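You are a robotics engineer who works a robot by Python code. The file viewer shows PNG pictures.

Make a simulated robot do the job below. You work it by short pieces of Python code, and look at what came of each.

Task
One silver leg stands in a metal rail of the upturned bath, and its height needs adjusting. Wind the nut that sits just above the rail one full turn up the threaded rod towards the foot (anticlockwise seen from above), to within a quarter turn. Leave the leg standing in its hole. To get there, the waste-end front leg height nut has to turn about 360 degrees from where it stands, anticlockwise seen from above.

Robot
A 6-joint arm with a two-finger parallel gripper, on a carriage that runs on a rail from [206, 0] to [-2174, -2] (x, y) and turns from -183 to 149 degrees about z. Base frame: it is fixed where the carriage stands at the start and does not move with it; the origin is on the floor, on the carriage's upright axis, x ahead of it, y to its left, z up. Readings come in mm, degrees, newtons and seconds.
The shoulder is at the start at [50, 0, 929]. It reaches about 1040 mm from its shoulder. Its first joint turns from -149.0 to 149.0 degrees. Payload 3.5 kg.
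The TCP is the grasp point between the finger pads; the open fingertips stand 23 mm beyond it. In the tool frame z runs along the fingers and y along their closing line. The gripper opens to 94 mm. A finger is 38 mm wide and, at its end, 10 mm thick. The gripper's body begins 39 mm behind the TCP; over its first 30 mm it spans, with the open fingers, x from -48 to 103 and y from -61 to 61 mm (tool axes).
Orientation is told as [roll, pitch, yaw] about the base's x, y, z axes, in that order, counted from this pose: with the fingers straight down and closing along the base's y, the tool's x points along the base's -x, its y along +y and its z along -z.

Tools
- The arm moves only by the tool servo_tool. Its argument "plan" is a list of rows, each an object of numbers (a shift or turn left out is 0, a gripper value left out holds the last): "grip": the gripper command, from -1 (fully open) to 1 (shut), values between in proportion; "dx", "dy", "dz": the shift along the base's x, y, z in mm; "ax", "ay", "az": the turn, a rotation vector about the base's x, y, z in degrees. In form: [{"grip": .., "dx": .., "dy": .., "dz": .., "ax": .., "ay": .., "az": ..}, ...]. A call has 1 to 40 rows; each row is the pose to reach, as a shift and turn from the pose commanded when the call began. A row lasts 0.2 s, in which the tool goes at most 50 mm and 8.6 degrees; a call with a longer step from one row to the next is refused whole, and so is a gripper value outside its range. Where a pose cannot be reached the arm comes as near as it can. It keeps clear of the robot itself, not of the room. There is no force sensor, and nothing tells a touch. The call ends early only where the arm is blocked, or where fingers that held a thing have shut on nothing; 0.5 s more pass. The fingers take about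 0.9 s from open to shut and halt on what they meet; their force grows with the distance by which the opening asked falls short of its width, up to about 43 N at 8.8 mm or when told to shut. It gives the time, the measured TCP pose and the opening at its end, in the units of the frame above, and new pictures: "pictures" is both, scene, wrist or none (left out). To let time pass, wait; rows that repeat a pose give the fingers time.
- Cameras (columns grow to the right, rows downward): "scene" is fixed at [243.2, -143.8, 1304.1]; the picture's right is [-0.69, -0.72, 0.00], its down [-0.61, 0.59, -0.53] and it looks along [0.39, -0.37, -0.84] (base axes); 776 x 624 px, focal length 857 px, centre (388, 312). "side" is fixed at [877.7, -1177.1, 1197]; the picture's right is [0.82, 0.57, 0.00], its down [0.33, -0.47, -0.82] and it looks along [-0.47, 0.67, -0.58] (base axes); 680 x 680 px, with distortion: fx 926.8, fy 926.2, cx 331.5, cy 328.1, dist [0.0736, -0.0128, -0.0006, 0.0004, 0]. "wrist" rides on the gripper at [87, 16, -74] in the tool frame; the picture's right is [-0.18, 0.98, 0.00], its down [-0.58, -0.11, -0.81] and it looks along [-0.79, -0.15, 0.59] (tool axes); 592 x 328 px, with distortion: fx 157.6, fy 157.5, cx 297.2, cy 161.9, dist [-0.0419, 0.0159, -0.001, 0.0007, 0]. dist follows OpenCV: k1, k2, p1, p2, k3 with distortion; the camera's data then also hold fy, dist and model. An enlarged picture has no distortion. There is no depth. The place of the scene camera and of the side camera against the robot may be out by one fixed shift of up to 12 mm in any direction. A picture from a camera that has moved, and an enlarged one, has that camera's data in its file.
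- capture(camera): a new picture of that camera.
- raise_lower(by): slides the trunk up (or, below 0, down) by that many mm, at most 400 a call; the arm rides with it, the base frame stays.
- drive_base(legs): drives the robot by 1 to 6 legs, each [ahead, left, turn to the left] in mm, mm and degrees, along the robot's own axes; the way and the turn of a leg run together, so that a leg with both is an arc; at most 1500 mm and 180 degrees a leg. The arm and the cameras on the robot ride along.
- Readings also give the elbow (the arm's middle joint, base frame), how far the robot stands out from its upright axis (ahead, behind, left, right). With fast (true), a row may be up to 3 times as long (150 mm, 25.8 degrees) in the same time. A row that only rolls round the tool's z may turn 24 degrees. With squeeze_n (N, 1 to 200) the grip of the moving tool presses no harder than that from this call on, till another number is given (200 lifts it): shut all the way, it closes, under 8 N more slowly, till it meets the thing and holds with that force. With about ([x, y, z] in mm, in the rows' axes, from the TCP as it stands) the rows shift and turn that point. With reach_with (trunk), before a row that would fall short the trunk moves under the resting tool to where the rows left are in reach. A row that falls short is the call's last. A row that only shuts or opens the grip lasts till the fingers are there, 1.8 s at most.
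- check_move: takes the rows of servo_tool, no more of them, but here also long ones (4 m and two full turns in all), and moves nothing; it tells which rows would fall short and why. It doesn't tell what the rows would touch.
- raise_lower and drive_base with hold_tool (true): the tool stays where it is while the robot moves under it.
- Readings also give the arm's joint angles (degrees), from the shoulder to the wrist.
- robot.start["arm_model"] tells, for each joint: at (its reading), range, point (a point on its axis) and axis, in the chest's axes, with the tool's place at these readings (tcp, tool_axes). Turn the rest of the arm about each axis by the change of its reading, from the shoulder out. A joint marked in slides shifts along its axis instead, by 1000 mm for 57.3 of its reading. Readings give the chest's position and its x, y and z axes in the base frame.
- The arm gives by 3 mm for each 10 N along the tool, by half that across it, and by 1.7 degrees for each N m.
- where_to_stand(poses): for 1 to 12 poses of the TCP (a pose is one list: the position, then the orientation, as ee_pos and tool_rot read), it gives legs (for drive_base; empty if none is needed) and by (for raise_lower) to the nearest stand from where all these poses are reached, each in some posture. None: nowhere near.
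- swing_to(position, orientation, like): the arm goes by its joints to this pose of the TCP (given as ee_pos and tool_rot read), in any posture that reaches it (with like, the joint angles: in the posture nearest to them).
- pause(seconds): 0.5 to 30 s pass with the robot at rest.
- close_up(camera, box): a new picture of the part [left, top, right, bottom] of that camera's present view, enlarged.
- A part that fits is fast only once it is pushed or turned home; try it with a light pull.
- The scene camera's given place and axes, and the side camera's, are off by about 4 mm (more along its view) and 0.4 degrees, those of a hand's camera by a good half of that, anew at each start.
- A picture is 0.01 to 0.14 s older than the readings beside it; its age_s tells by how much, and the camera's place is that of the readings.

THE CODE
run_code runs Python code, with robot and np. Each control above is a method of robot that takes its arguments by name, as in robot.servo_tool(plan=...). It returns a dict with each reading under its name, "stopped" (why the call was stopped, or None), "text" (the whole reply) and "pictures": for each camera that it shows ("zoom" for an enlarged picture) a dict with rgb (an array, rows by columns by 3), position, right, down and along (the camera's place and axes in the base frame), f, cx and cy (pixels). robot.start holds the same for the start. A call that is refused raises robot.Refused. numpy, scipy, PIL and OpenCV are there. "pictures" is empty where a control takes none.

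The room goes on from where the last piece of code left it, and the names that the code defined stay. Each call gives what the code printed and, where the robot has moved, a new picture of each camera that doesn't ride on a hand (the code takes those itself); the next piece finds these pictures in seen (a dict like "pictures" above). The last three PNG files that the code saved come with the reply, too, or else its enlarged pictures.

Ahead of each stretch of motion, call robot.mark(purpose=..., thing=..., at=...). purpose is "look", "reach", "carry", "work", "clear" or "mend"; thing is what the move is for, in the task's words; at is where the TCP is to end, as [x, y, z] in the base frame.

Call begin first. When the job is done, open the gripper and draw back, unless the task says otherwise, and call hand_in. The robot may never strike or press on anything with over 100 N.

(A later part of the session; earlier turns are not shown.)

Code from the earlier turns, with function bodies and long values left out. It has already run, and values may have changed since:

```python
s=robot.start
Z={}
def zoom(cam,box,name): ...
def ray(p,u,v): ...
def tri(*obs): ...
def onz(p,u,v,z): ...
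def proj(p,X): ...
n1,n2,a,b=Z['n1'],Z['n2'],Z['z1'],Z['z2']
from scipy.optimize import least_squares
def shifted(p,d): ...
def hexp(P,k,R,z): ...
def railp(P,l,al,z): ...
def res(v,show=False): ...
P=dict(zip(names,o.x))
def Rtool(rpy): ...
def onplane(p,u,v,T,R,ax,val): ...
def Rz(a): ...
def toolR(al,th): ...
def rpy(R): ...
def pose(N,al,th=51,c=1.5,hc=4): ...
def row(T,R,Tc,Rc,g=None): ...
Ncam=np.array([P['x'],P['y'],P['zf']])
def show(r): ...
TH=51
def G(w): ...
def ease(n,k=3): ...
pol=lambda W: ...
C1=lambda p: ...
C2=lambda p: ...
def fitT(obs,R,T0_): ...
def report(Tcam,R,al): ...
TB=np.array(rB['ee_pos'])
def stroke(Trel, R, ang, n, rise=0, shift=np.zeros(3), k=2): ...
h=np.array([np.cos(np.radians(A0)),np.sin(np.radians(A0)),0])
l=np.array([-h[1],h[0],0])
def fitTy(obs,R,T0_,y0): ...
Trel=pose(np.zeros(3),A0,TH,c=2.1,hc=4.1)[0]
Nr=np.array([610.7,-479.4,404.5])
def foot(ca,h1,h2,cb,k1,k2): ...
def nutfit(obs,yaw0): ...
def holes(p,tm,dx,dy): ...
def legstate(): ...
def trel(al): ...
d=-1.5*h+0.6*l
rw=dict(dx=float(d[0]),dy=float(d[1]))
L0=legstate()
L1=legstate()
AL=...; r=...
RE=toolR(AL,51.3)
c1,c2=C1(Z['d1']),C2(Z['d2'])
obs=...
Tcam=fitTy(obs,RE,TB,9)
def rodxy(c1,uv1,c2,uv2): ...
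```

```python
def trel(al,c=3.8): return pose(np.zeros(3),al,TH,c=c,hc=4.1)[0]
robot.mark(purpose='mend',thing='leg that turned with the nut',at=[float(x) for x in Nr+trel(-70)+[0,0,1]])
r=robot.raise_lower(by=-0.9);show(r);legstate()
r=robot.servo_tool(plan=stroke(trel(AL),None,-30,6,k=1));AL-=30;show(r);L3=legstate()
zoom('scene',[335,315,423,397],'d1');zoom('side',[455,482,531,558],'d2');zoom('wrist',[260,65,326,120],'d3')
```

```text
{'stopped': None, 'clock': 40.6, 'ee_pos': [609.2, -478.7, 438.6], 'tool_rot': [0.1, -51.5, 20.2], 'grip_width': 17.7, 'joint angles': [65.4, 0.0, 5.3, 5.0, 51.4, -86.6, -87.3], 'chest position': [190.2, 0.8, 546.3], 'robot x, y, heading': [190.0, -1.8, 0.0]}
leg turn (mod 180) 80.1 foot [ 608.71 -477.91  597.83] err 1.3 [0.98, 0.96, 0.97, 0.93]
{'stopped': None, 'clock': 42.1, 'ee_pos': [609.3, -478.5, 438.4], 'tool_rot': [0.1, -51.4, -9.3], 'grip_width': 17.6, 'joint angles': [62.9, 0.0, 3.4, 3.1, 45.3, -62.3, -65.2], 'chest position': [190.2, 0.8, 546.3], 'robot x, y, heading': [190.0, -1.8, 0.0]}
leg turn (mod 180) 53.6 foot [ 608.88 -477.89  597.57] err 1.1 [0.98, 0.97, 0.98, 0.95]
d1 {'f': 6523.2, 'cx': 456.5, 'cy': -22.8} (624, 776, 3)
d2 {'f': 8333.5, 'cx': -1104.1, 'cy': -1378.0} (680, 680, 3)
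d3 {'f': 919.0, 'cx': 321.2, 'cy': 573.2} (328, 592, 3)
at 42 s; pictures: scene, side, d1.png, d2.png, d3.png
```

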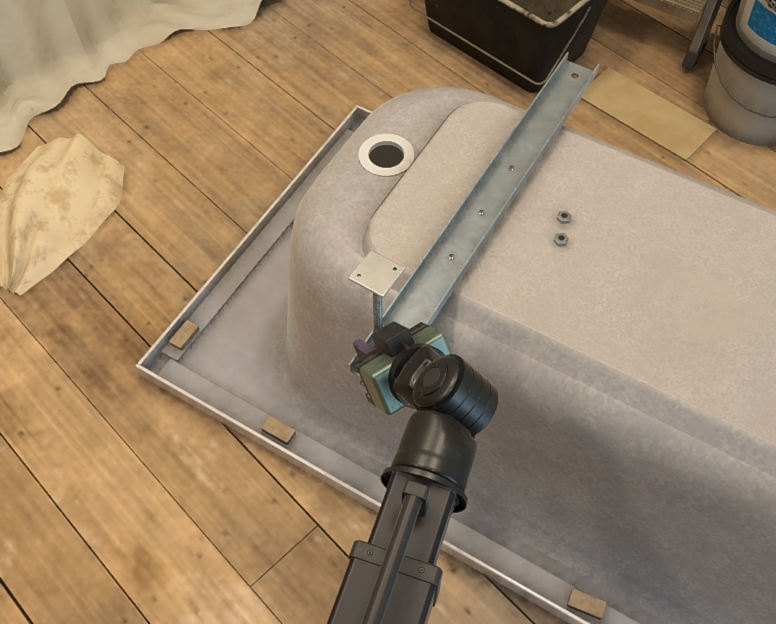

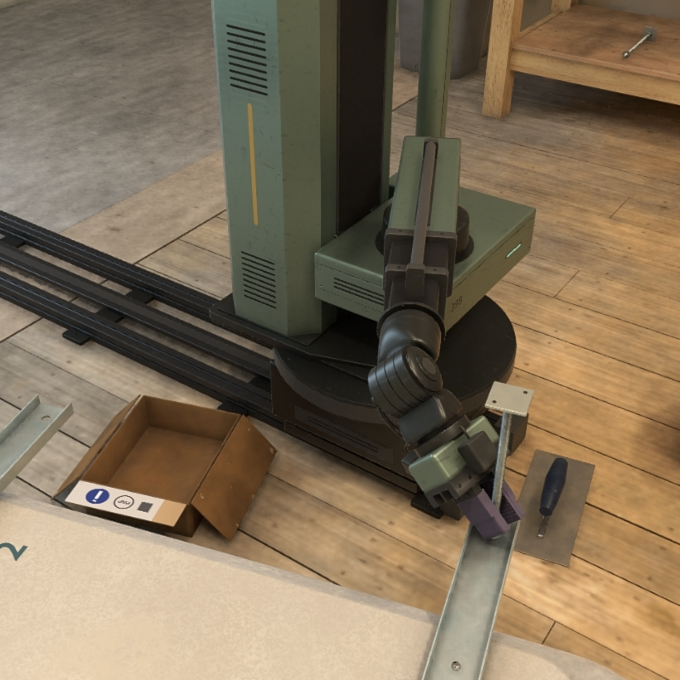

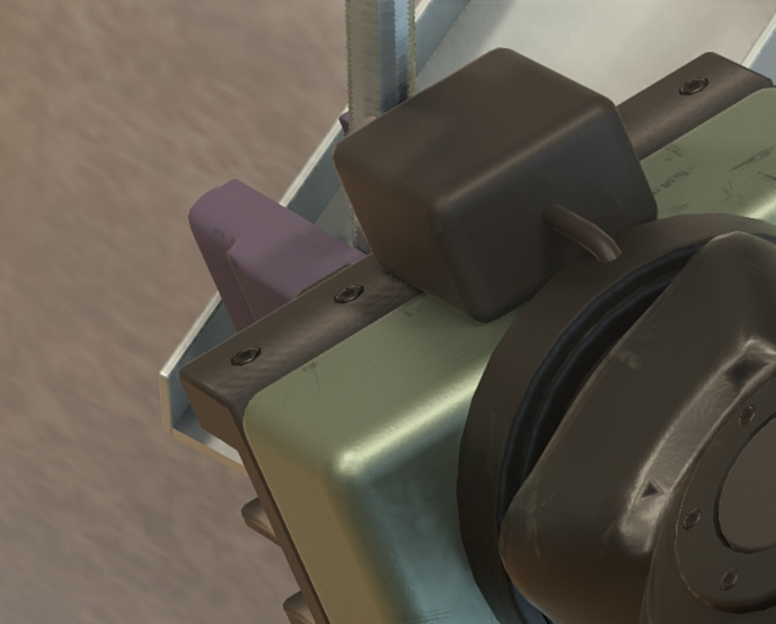

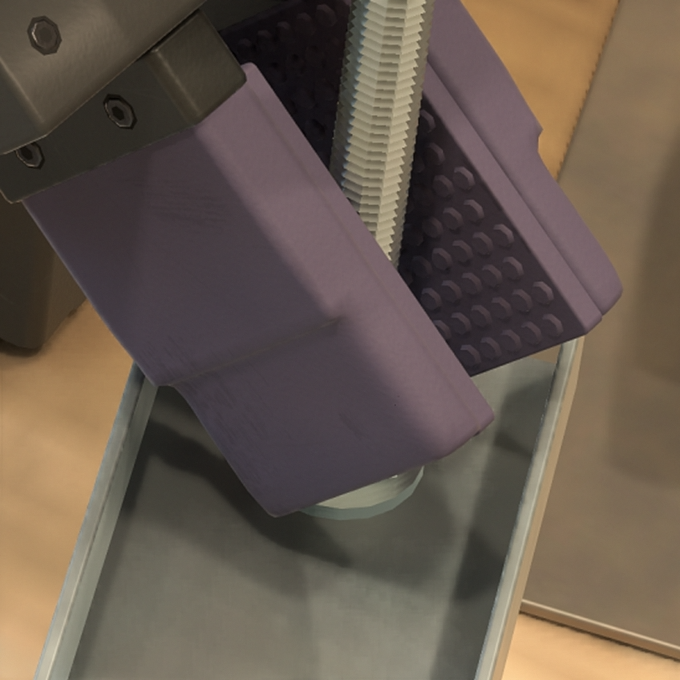

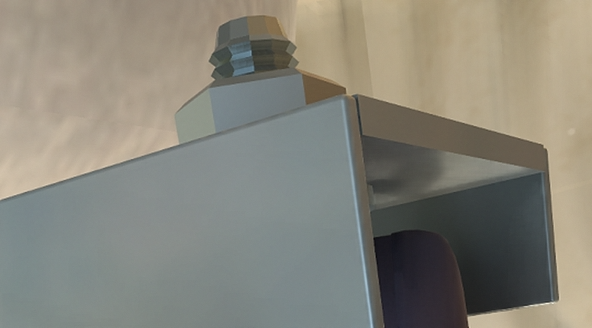

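```python
r=robot.servo_tool(plan=stroke(trel(AL),None,-70,12,k=2));AL-=70;show(r);L4=legstate()
zoom('side',[455,482,531,558],'d2');zoom('wrist',[260,65,326,120],'d3')
```

```text
{'stopped': None, 'clock': 44.7, 'ee_pos': [609.0, -476.3, 439.6], 'tool_rot': [0.6, -51.5, -80.2], 'grip_width': 17.5, 'joint angles': [45.1, 0.0, 2.6, 2.4, -35.4, -49.7, 48.2], 'chest position': [190.2, 0.8, 546.5], 'robot x, y, heading': [189.9, -1.8, 0.0]}
leg turn (mod 180) 31.0 foot [ 608.47 -476.63  597.88] err 1.1 [0.99, 0.96, 0.98, 0.95]
d2 {'f': 8333.5, 'cx': -1104.1, 'cy': -1378.0} (680, 680, 3)
d3 {'f': 919.0, 'cx': 321.2, 'cy': 573.2} (328, 592, 3)
at 45 s; pictures: scene, side, d2.png, d3.png
```

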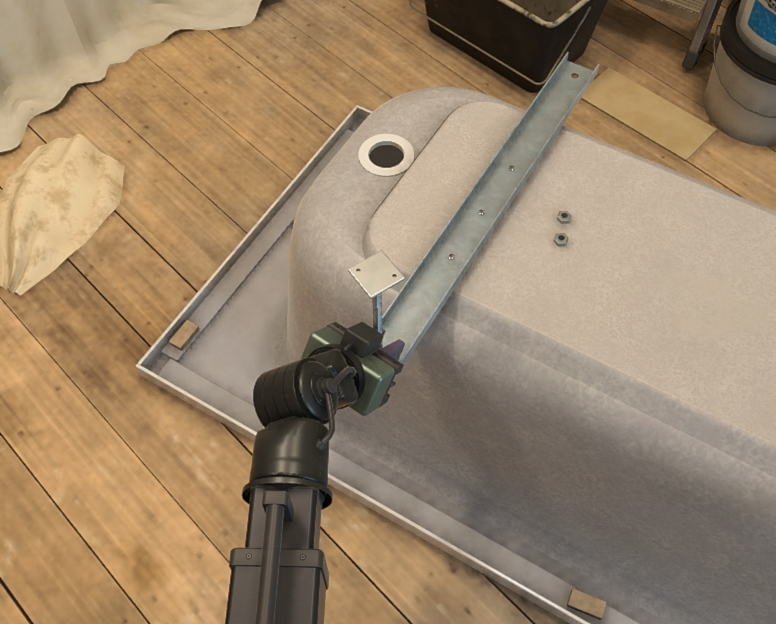

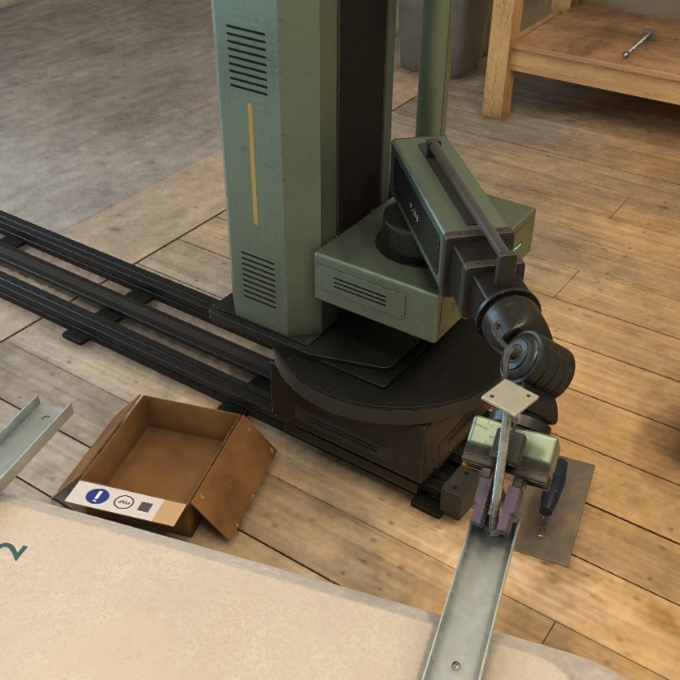

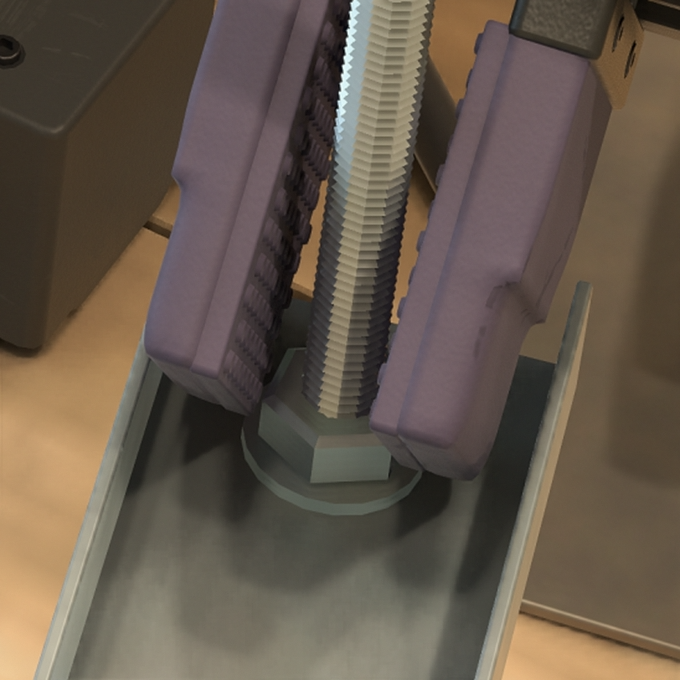

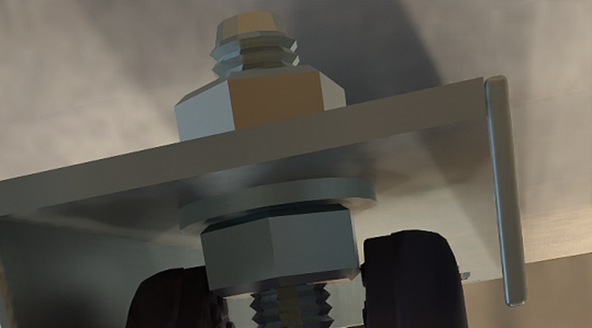

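```python
def nutxy(obs,yaw0,dz):
    def f(v):
        Q=dict(P,x=v[0],y=v[1],zf=P['zf']+dz,yaw=v[2]);lv={'c':('R','zc'),'b':('R','zb'),'t':('Rt','zt')}
        return np.concatenate([proj(c,hexp(Q,k,P[lv[l][0]],P[lv[l][1]]))[0]-uv for c,k,l,uv in obs])
    o=least_squares(f,[*Ncam[:2],yaw0]);print('nut shift',o.x[:2]-Ncam[:2],'yaw %.1f'%o.x[2],'rms %.1f'%np.sqrt(np.mean(o.fun**2)));return o.x[:2]-Ncam[:2]
c2=C2(Z['d2'])
nutxy([(c2,0,'c',(313,447)),(c2,0,'b',(310,482)),(c2,1,'b',(388,479)),(c2,-1,'c',(262,403)),(c2,-1,'b',(259,438))],-80,0.2)
c2=C2(Z['E2'])
nutxy([(c2,0,'c',(334,455)),(c2,0,'b',(331,489)),(c2,1,'c',(405,442)),(c2,1,'b',(402,474)),(c2,-1,'c',(271,417)),(c2,-1,'b',(267,451)),(c2,2,'c',(416,384))],-70,0.13)
c2=C2(n2)
nutxy([(c2,4,'c',(272,338)),(c2,5,'c',(362,354)),(c2,0,'c',(419,302)),(c2,3,'c',(235,269)),(c2,4,'b',(266,377)),(c2,5,'b',(359,394))],20,0)
z=zoom('scene',[555,55,600,95],'e1')
```

```text
nut shift [-1.2   0.01] yaw -80.2 rms 1.7
nut shift [-0.47 -0.08] yaw -69.5 rms 1.2
nut shift [-0.09 -0.05] yaw 20.7 rms 1.1
e1 {'f': 13372.5, 'cx': -2568.2, 'cy': 4009.2} (624, 776, 3)
at 45 s; pictures: e1.png
```

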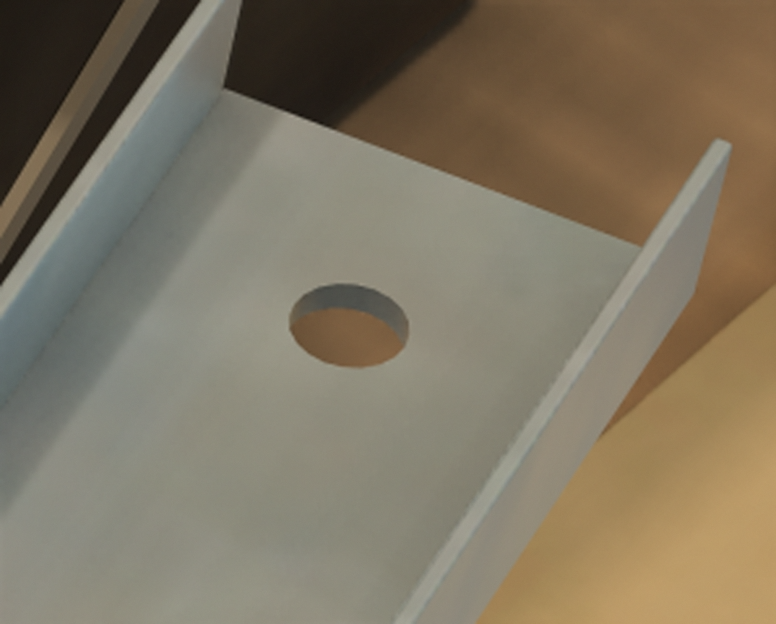

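```python
def addshift(rows,d):
    return [dict(q,dx=q['dx']+d[0],dy=q['dy']+d[1],dz=q['dz']+d[2]) for q in rows]
r=robot.servo_tool(plan=addshift(stroke(trel(AL),None,-22,6,k=2),(1.35,0,0)));AL-=22;show(r);L5=legstate()
zoom('side',[455,482,531,558],'d2');zoom('wrist',[260,65,326,120],'d3')
```

```text
{'stopped': None, 'clock': 46.4, 'ee_pos': [611.1, -477.4, 439.1], 'tool_rot': [-0.1, -51.5, -101.7], 'grip_width': 17.5, 'joint angles': [40.9, 0.0, 3.8, 3.5, -47.6, -67.7, 70.8], 'chest position': [190.1, 0.9, 546.6], 'robot x, y, heading': [190.0, -1.8, 0.0]}
leg turn (mod 180) 25.7 foot [ 612.01 -477.14  597.77] err 1.3 [0.99, 0.95, 0.99, 0.98]
d2 {'f': 8333.5, 'cx': -1104.1, 'cy': -1378.0} (680, 680, 3)
d3 {'f': 919.0, 'cx': 321.2, 'cy': 573.2} (328, 592, 3)
at 46 s; pictures: scene, side, d2.png, d3.png
```

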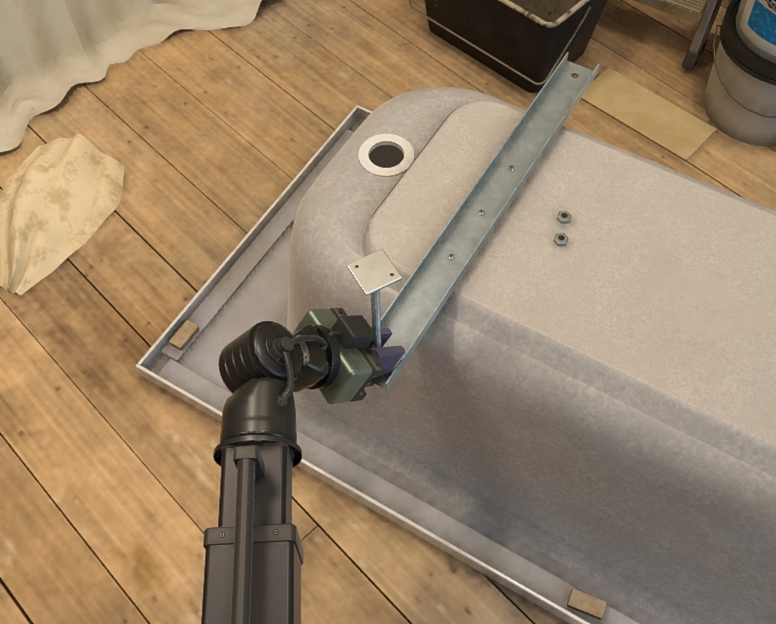

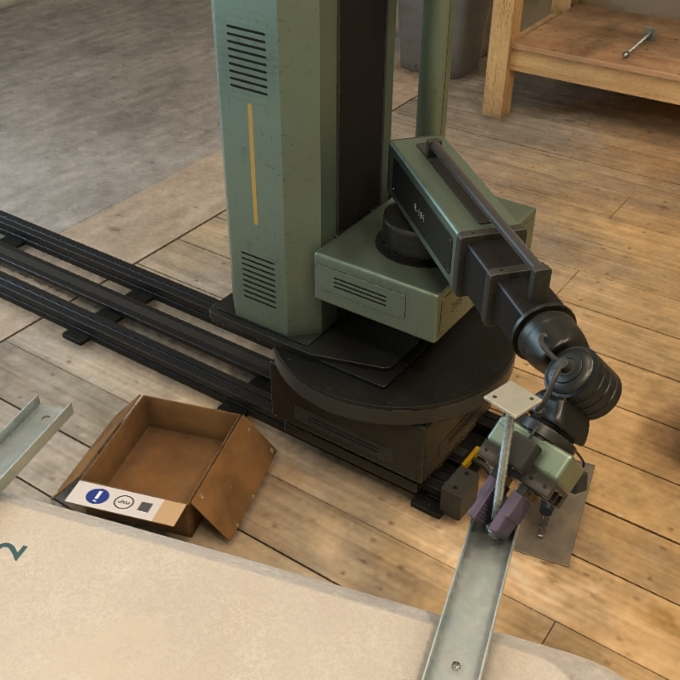

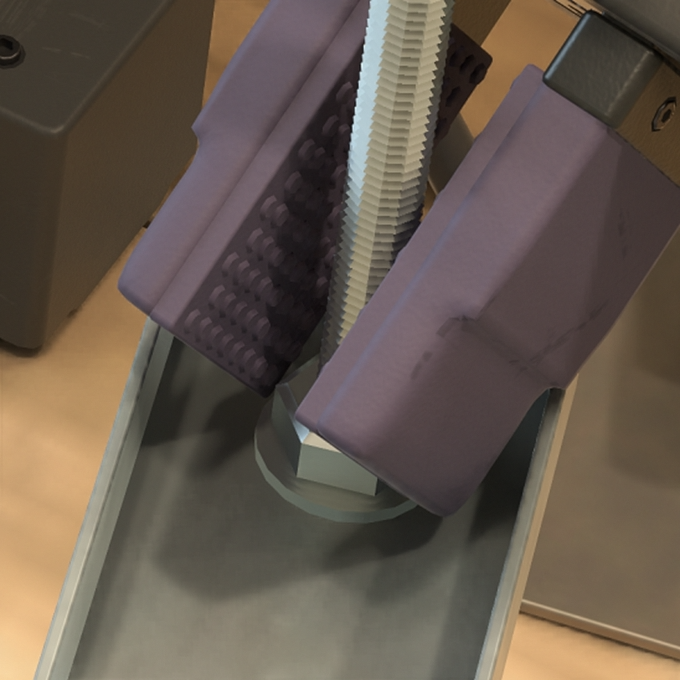

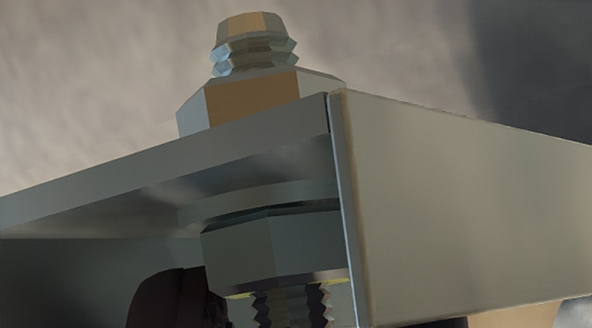

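```python
c2=C2(Z['d2'])
ns=nutxy([(c2,0,'c',(301,443)),(c2,0,'b',(297,477)),(c2,1,'b',(375,495)),(c2,-1,'c',(275,385)),(c2,-1,'b',(271,421))],-100,0.05)
Z['H2']=Z['d2'];zoom('scene',[335,315,423,397],'d1')
```

```text
nut shift [0.73 0.05] yaw -103.1 rms 0.5
d1 {'f': 6523.2, 'cx': 456.5, 'cy': -22.8} (624, 776, 3)
at 46 s; pictures: d1.png
```

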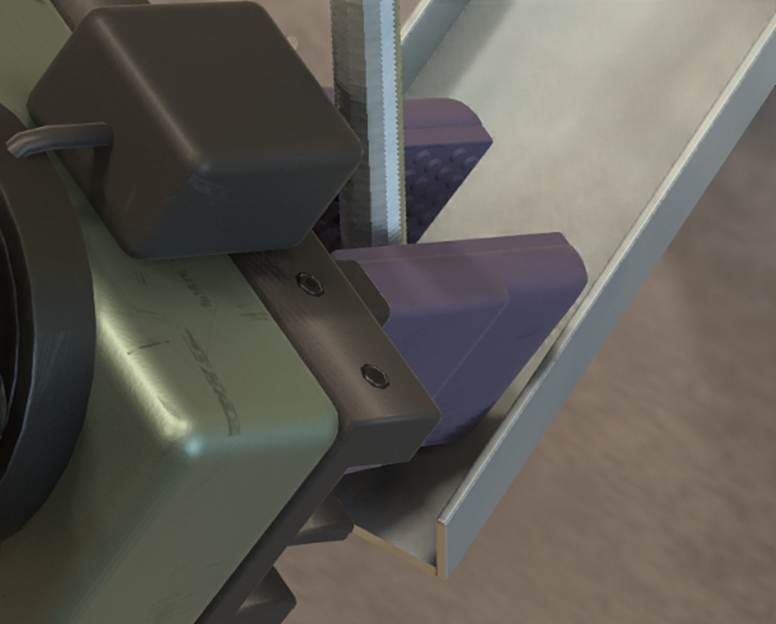

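```python
RE=toolR(AL,51.4);c1,c2=C1(Z['d1']),C2(Z['H2'])
obs=[(c1,(-18.5,1,22.5),(493,140)),(c1,(-18.5,-1,22.5),(560,232)),(c2,(-18.5,-1,22.5),(172,331)),(c2,(-18.5,1,22.5),(294,416)),(c2,(-18.2,1,-28.5),(528,64)),(c2,(18.5,-1,22.5),(268,397))]
Tcam=fitTy(obs,RE,TB,9);print(Tcam);dd=report(Tcam,RE,AL)
# bath surface near the rail: edge of the flat bottom, in rail axes (lateral, outward)
sc=C1(s['pictures']['scene']);sd=C2(s['pictures']['side'])
Rr=Rz(P['ryaw'])
for c,uv in [(sc,(470,297)),(sc,(560,345)),(sc,(700,420)),(sd,(400,613)),(sd,(250,570)),(sd,(400,606)),(sd,(250,561))]:
    print(uv,Rr.T@(onz(c,*uv,397)-Ncam))
for al in (20,30,35,40):
    T,R=pose(np.zeros(3),al,51.4,3,6)
    print(al,[np.round(Rr.T@(T+R@np.array(p))) for p in [(110,-3,-70),(110,35,-70),(30,-61,-39),(19,-24,1)]])
print(robot.check_move(plan=stroke(trel(AL),None,135,24))['text'])
```

```text
half gap 9.57 res [ 0.89  1.04  0.72 -0.6   0.   -0.61  1.12 -0.43 -0.42  1.25  0.62 -0.34]
[ 611.94 -476.61  435.76]
c 4.16 lat 0.73 hc 5.66
(470, 297) [ -48.08 -145.42   -3.9 ]
(560, 345) [-175.51 -139.26   -3.9 ]
(700, 420) [-357.25 -130.07   -3.9 ]
(400, 613) [ -69.65 -137.15   -3.9 ]
(250, 570) [-238.84 -137.32   -3.9 ]
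(400, 606) [ -72.04 -128.72   -3.9 ]
(250, 561) [-243.83 -125.9    -3.9 ]
20 [array([-126.,  -13.,   -7.]), array([-129.,   25.,   -7.]), array([-47., -65.,  36.]), array([-12., -25.,  20.])]
30 [array([-122.,  -35.,   -7.]), array([-131.,    2.,   -7.]), array([-35., -72.,  36.]), array([ -8., -27.,  20.])]
35 [array([-118.,  -45.,   -7.]), array([-131.,   -9.,   -7.]), array([-29., -75.,  36.]), array([ -5., -27.,  20.])]
40 [array([-114.,  -55.,   -7.]), array([-130.,  -21.,   -7.]), array([-22., -77.,  36.]), array([ -3., -28.,  20.])]
every row is in reach
at 46 s; pictures: scene, side
```

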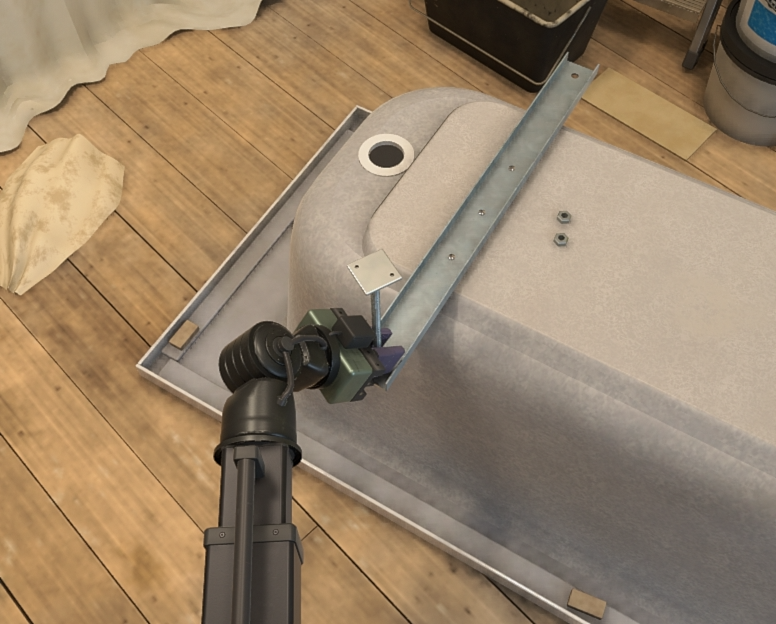

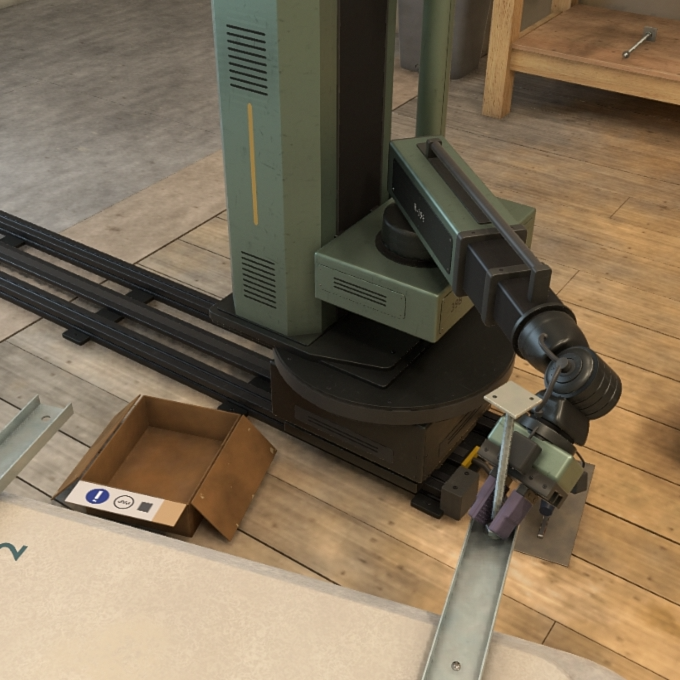

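```python
def hl(al):
    h=np.array([np.cos(np.radians(al)),np.sin(np.radians(al)),0]);return h,np.array([-h[1],h[0],0])
def want(al,lat=2.0):
    h,l=hl(al);return trel(al,3.9)+lat*l-np.clip((al+60)/80,0,1)*np.array([.9,.9,0])+np.array([0,0,0.6+(al+101.65)*1.5/360])
def seg(a0,a1,cur,n):
    out=[]
    for u in ease(n,2):
        d=want(a0+(a1-a0)*u)-cur;out.append(dict(dx=float(d[0]),dy=float(d[1]),dz=float(d[2]),az=float((a1-a0)*u)))
    return out
cur=trel(AL,4.1)+0.9*hl(AL)[1]
robot.mark(purpose='work',thing='waste-end front leg height nut',at=[float(x) for x in Nr+want(25)+[0,0,1]])
r=robot.servo_tool(plan=seg(AL,AL+66,cur,12));AL+=66;show(r);L6=legstate()
zoom('scene',[335,315,423,397],'d1');zoom('side',[455,482,531,558],'d2');zoom('wrist',[260,65,326,120],'d3')
```

```text
{'stopped': None, 'clock': 49.1, 'ee_pos': [609.0, -475.9, 438.5], 'tool_rot': [0.0, -52.0, -35.9], 'grip_width': 17.5, 'joint angles': [56.9, 0.0, 2.3, 2.0, 24.6, -42.8, -32.0], 'chest position': [190.1, 1.0, 545.8], 'robot x, y, heading': [190.0, -1.8, 0.0]}
leg turn (mod 180) 31.0 foot [ 610.95 -475.49  597.47] err 1.2 [0.99, 0.97, 0.98, 0.96]
d1 {'f': 6523.2, 'cx': 456.5, 'cy': -22.8} (624, 776, 3)
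d2 {'f': 8333.5, 'cx': -1104.1, 'cy': -1378.0} (680, 680, 3)
d3 {'f': 919.0, 'cx': 321.2, 'cy': 573.2} (328, 592, 3)
at 49 s; pictures: scene, side, d1.png, d2.png, d3.png
```

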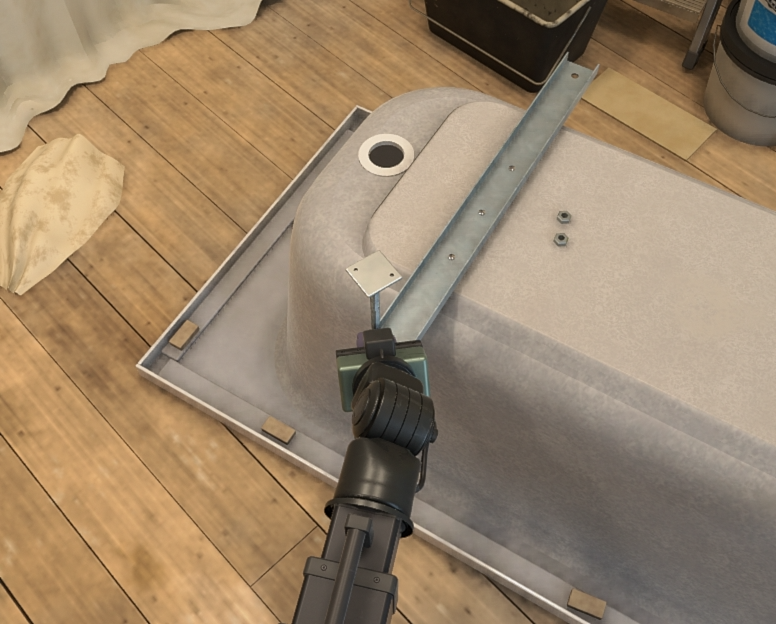

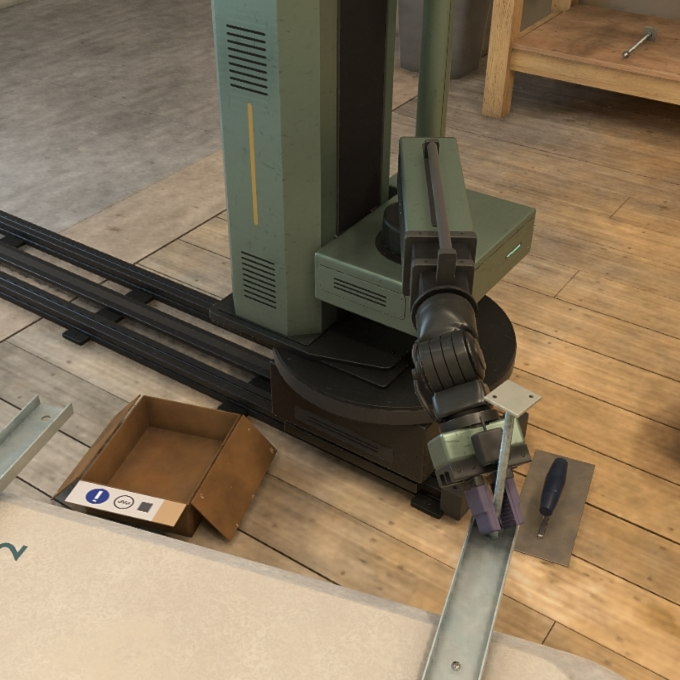

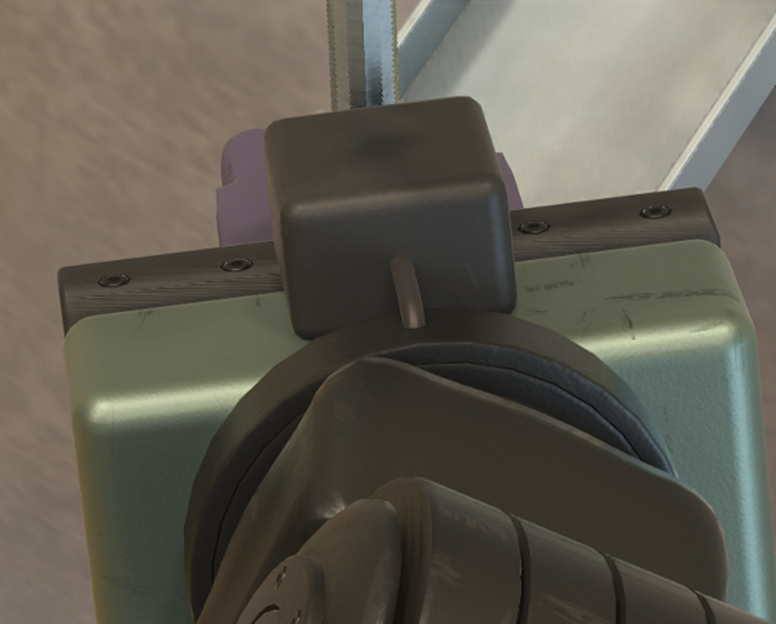

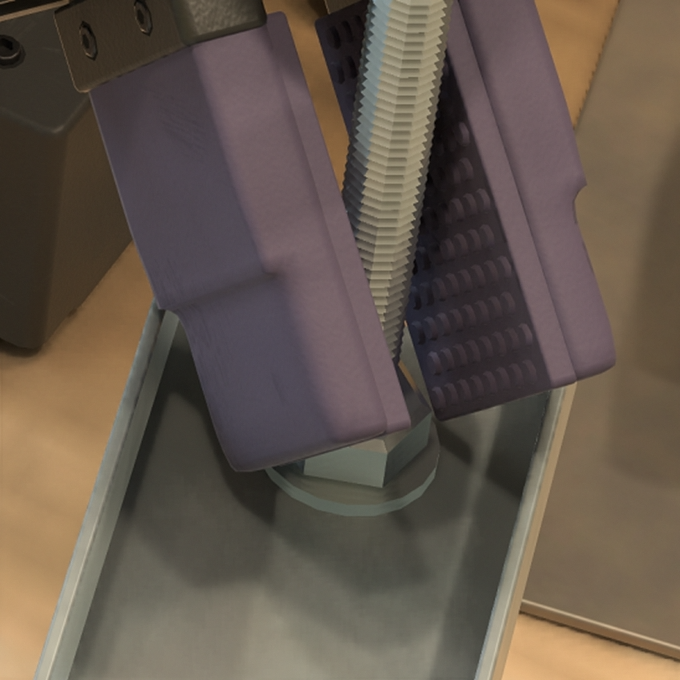

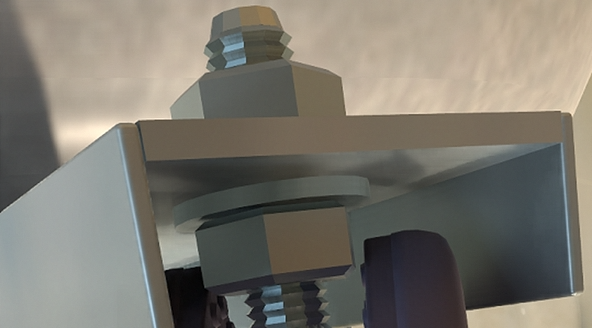

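```python
r=robot.servo_tool(plan=seg(AL,AL+66,want(AL),12));AL+=66;show(r);L7=legstate()
zoom('scene',[335,315,423,397],'d1');zoom('side',[455,482,531,558],'d2');zoom('side',[470,430,530,490],'e1')
```

```text
{'stopped': None, 'clock': 51.8, 'ee_pos': [608.5, -477.9, 440.1], 'tool_rot': [-0.4, -52.1, 30.6], 'grip_width': 15.2, 'joint angles': [65.4, 0.0, 5.9, 5.6, 52.0, -94.2, -93.6], 'chest position': [189.6, 2.0, 545.9], 'robot x, y, heading': [190.0, -1.8, 0.0]}
leg turn (mod 180) 30.0 foot [ 608.9  -476.62  597.2 ] err 1.1 [0.98, 0.96, 0.98, 0.95]
d1 {'f': 6523.2, 'cx': 456.5, 'cy': -22.8} (624, 776, 3)
d2 {'f': 8333.5, 'cx': -1104.1, 'cy': -1378.0} (680, 680, 3)
e1 {'f': 10535.0, 'cx': -1567.5, 'cy': -1155.1} (680, 680, 3)
at 52 s; pictures: scene, side, d1.png, d2.png, e1.png
```

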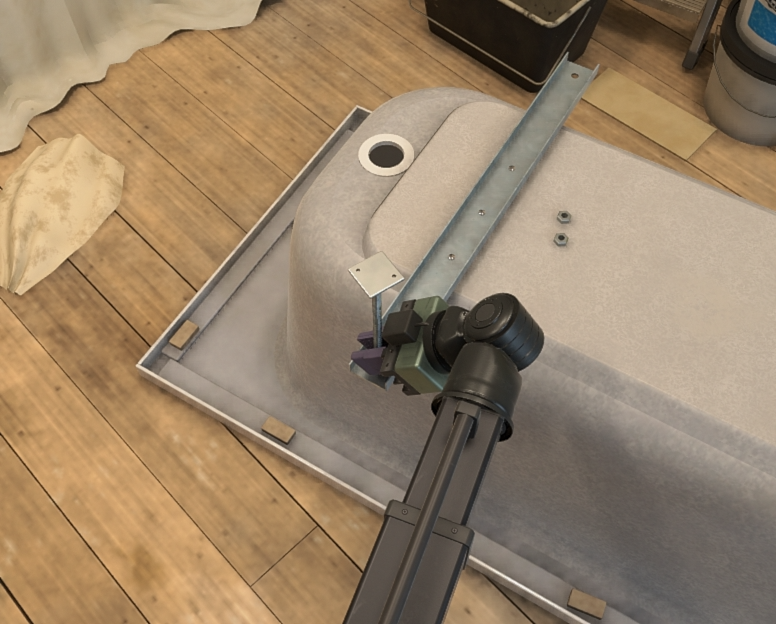

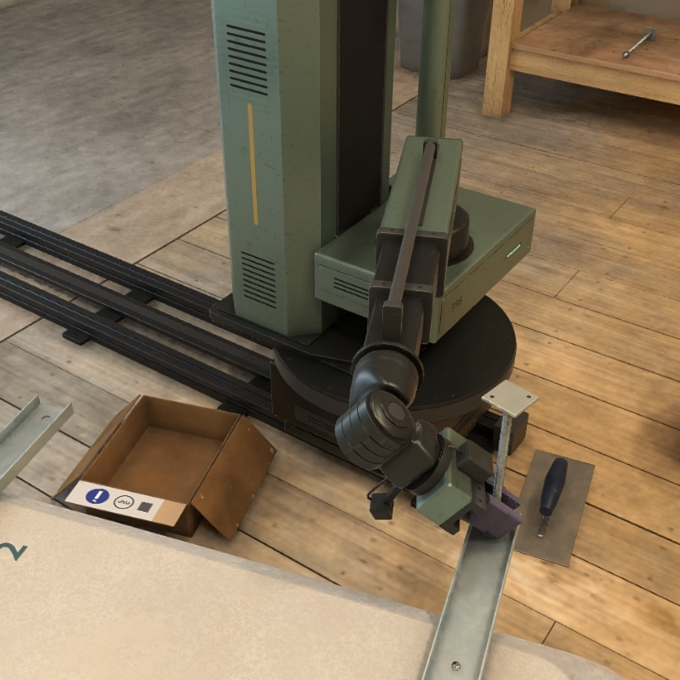

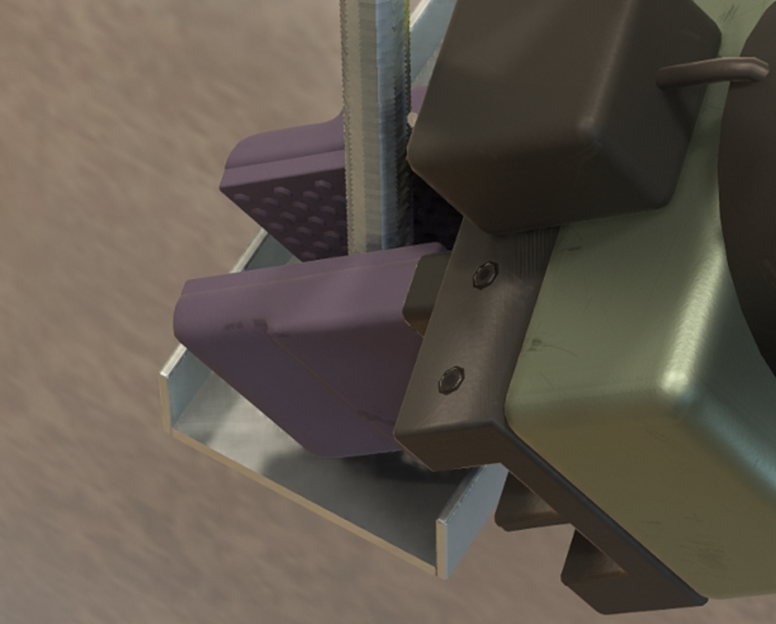

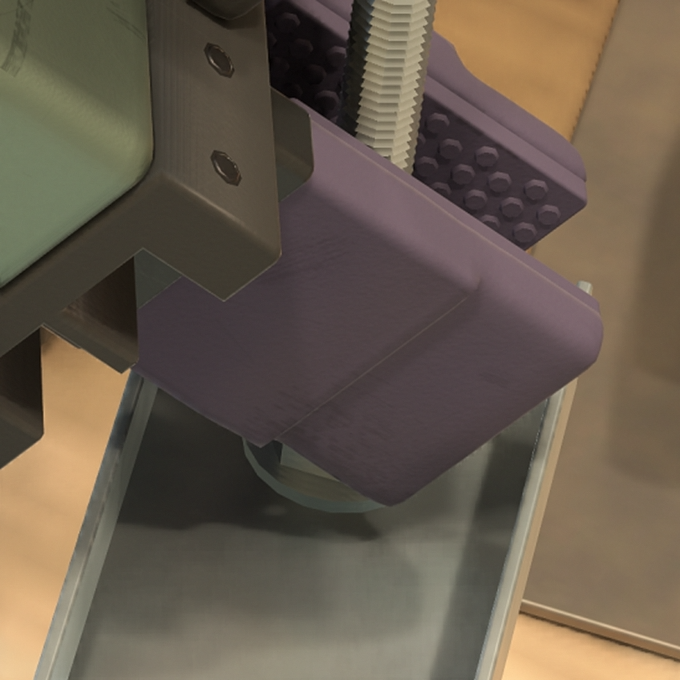

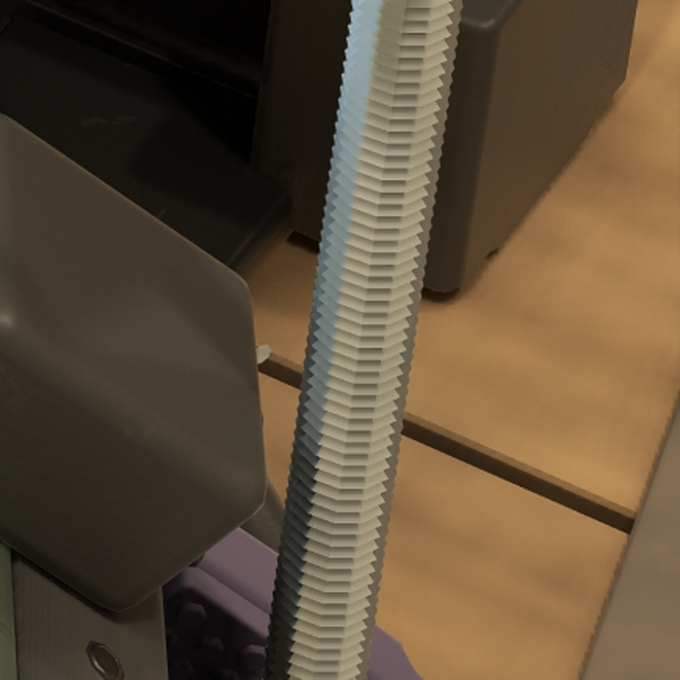

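```python
robot.mark(purpose='clear',thing='waste-end front leg height nut',at=[608.5,-478.0,455.0])
r=robot.servo_tool(plan=[dict(grip=G(26))]);show(r)
r=robot.raise_lower(by=15);show(r);legstate()
zoom('scene',[335,315,423,397],'d1');zoom('side',[455,482,531,558],'d2');zoom('wrist',[255,65,345,155],'e2')
```

```text
{'stopped': None, 'clock': 52.8, 'ee_pos': [606.5, -479.1, 437.6], 'tool_rot': [-0.2, -51.6, 30.2], 'grip_width': 26.0, 'joint angles': [65.5, 0.0, 5.9, 5.6, 51.4, -94.4, -93.6], 'chest position': [189.6, 1.8, 545.8], 'robot x, y, heading': [189.9, -1.8, 0.0]}
{'stopped': None, 'clock': 53.5, 'ee_pos': [606.7, -478.3, 453.4], 'tool_rot': [-0.1, -51.6, 30.2], 'grip_width': 26.0, 'joint angles': [65.5, 0.0, 5.9, 5.6, 51.4, -94.4, -93.5], 'chest position': [191.0, -0.6, 561.1], 'robot x, y, heading': [190.0, -1.8, 0.0]}
leg turn (mod 180) 30.3 foot [ 609.91 -476.66  597.26] err 1.2 [0.98, 0.96, 0.98, 0.95]
d1 {'f': 6523.2, 'cx': 456.5, 'cy': -22.8} (624, 776, 3)
d2 {'f': 8333.5, 'cx': -1104.1, 'cy': -1378.0} (680, 680, 3)
e2 {'f': 565.1, 'cx': 286.0, 'cy': 352.8} (328, 592, 3)
at 53 s; pictures: scene, side, d1.png, d2.png, e2.png
```

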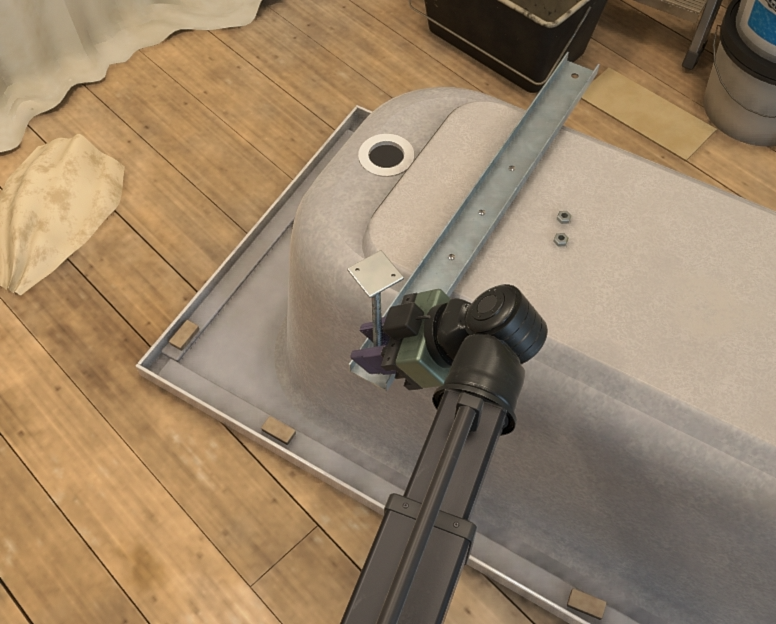

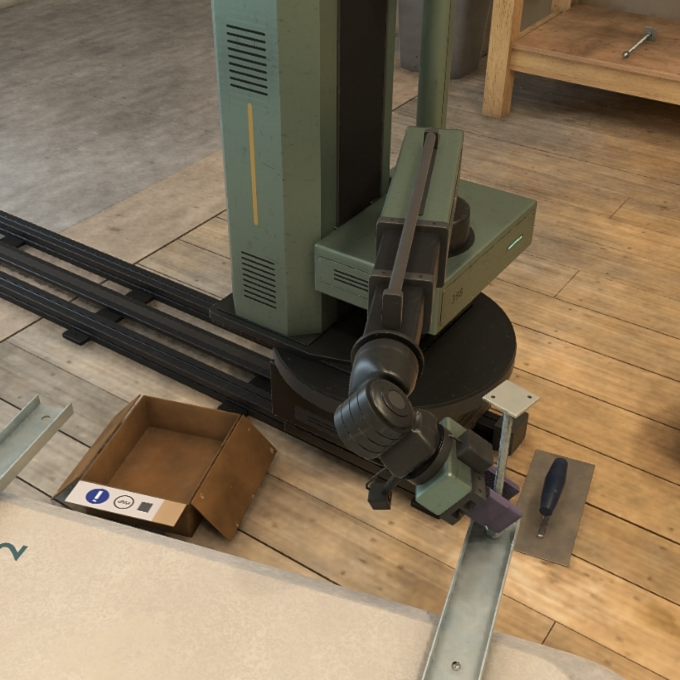

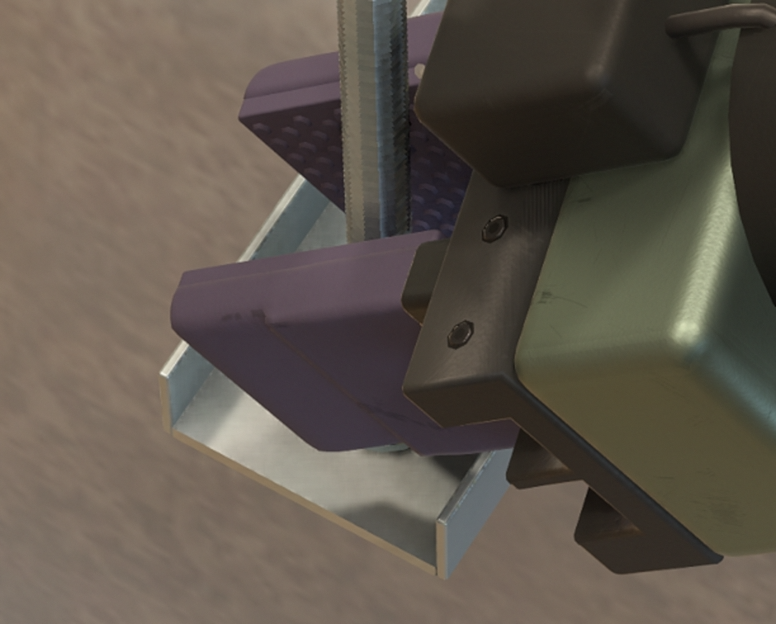

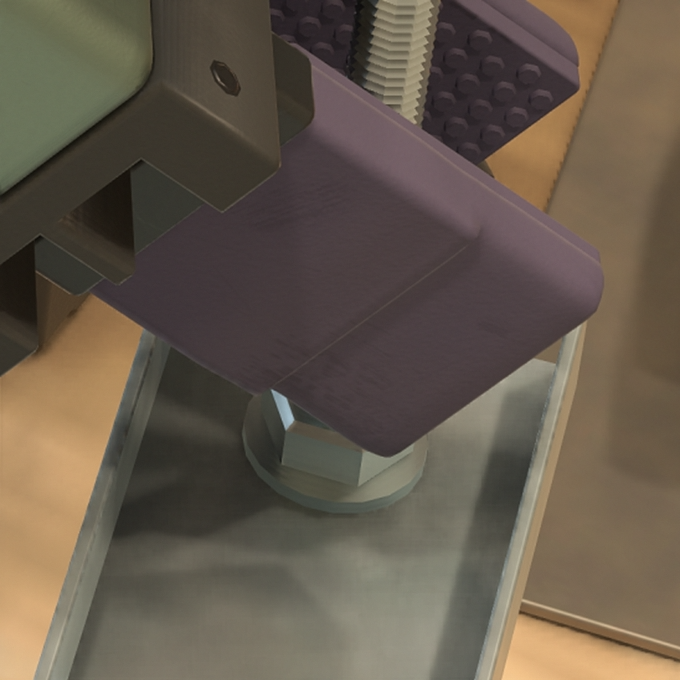

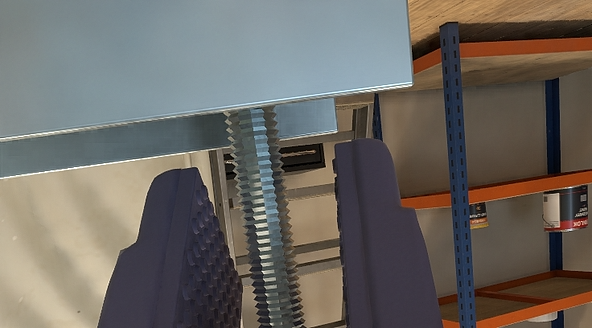

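```python
c1,c2=C1(Z['d1']),C2(Z['d2'])
ns=nutxy([(c2,4,'c',(285,432)),(c2,4,'b',(281,465)),(c2,5,'b',(358,486)),(c2,0,'b',(412,448))],15,0.0)
RE=toolR(AL,51.6)
obs=[(c1,(-18.5,1,22.5),(184,272)),(c1,(-18.5,-1,22.5),(238,120)),(c1,(-18.2,1,-28.5),(438,229)),(c2,(-18.5,-1,22.5),(600,251)),(c2,(-18.5,1,22.5),(580,89)),(c2,(-18.2,-1,-28.5),(293,41))]
Tcam=fitTy(obs,RE,TB,13);print(Tcam);dd=report(Tcam,RE,AL)
h,l=hl(AL);print('rod c,lat',ns@h[:2],ns@l[:2])
```

```text
nut shift [-1.38  0.62] yaw 14.4 rms 0.7
half gap 13.68 res [ 0.58 -0.63 -1.05  1.46  2.9   0.03  0.96 -2.06  1.33 -1.86 -0.14  3.63]
[ 606.71 -477.85  450.67]
c 2.93 lat 2.53 hc 20.59
rod c,lat -0.8789235413414362 1.2312013721020594
at 53 s; pictures: none, as the robot has not moved
```

```python
robot.mark(purpose='mend',thing='leg that turned with the nut',at=[607.5,-479.5,453.0])
d=-1.4*l;rw=dict(dx=float(d[0]),dy=float(d[1]))
r=robot.servo_tool(plan=[dict(rw,grip=G(20)),dict(rw,grip=1)],squeeze_n=20);show(r);legstate()
assert 7<r['grip_width']<12.5
rows=addshift(stroke(trel(AL,3.8),None,-31,7,rise=-0.3,k=2),(0.5,0.0,-0.5))
r=robot.servo_tool(plan=rows);AL-=31;show(r);legstate()
zoom('scene',[335,315,423,397],'d1');zoom('side',[455,482,531,558],'d2')
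```

```text
{'stopped': None, 'clock': 54.7, 'ee_pos': [606.6, -480.3, 454.0], 'tool_rot': [0.0, -51.6, 30.2], 'grip_width': 9.2, 'joint angles': [65.4, 0.0, 5.9, 5.7, 51.4, -94.3, -93.5], 'chest position': [191.0, -0.6, 560.7], 'robot x, y, heading': [190.0, -1.8, 0.0]}
leg turn (mod 180) 30.3 foot [ 609.91 -476.66  597.26] err 1.2 [0.98, 0.96, 0.98, 0.96]
{'stopped': None, 'clock': 56.4, 'ee_pos': [606.1, -478.1, 455.2], 'tool_rot': [0.2, -51.3, -0.9], 'grip_width': 9.2, 'joint angles': [64.0, 0.0, 3.9, 3.7, 48.0, -69.7, -72.5], 'chest position': [189.2, 0.6, 561.4], 'robot x, y, heading': [190.0, -1.8, 0.0]}
leg turn (mod 180) 179.1 foot [ 611.21 -477.66  597.51] err 1.1 [0.99, 0.97, 0.99, 0.97]
d1 {'f': 6523.2, 'cx': 456.5, 'cy': -22.8} (624, 776, 3)
d2 {'f': 8333.5, 'cx': -1104.1, 'cy': -1378.0} (680, 680, 3)
at 56 s; pictures: scene, side, d1.png, d2.png
```

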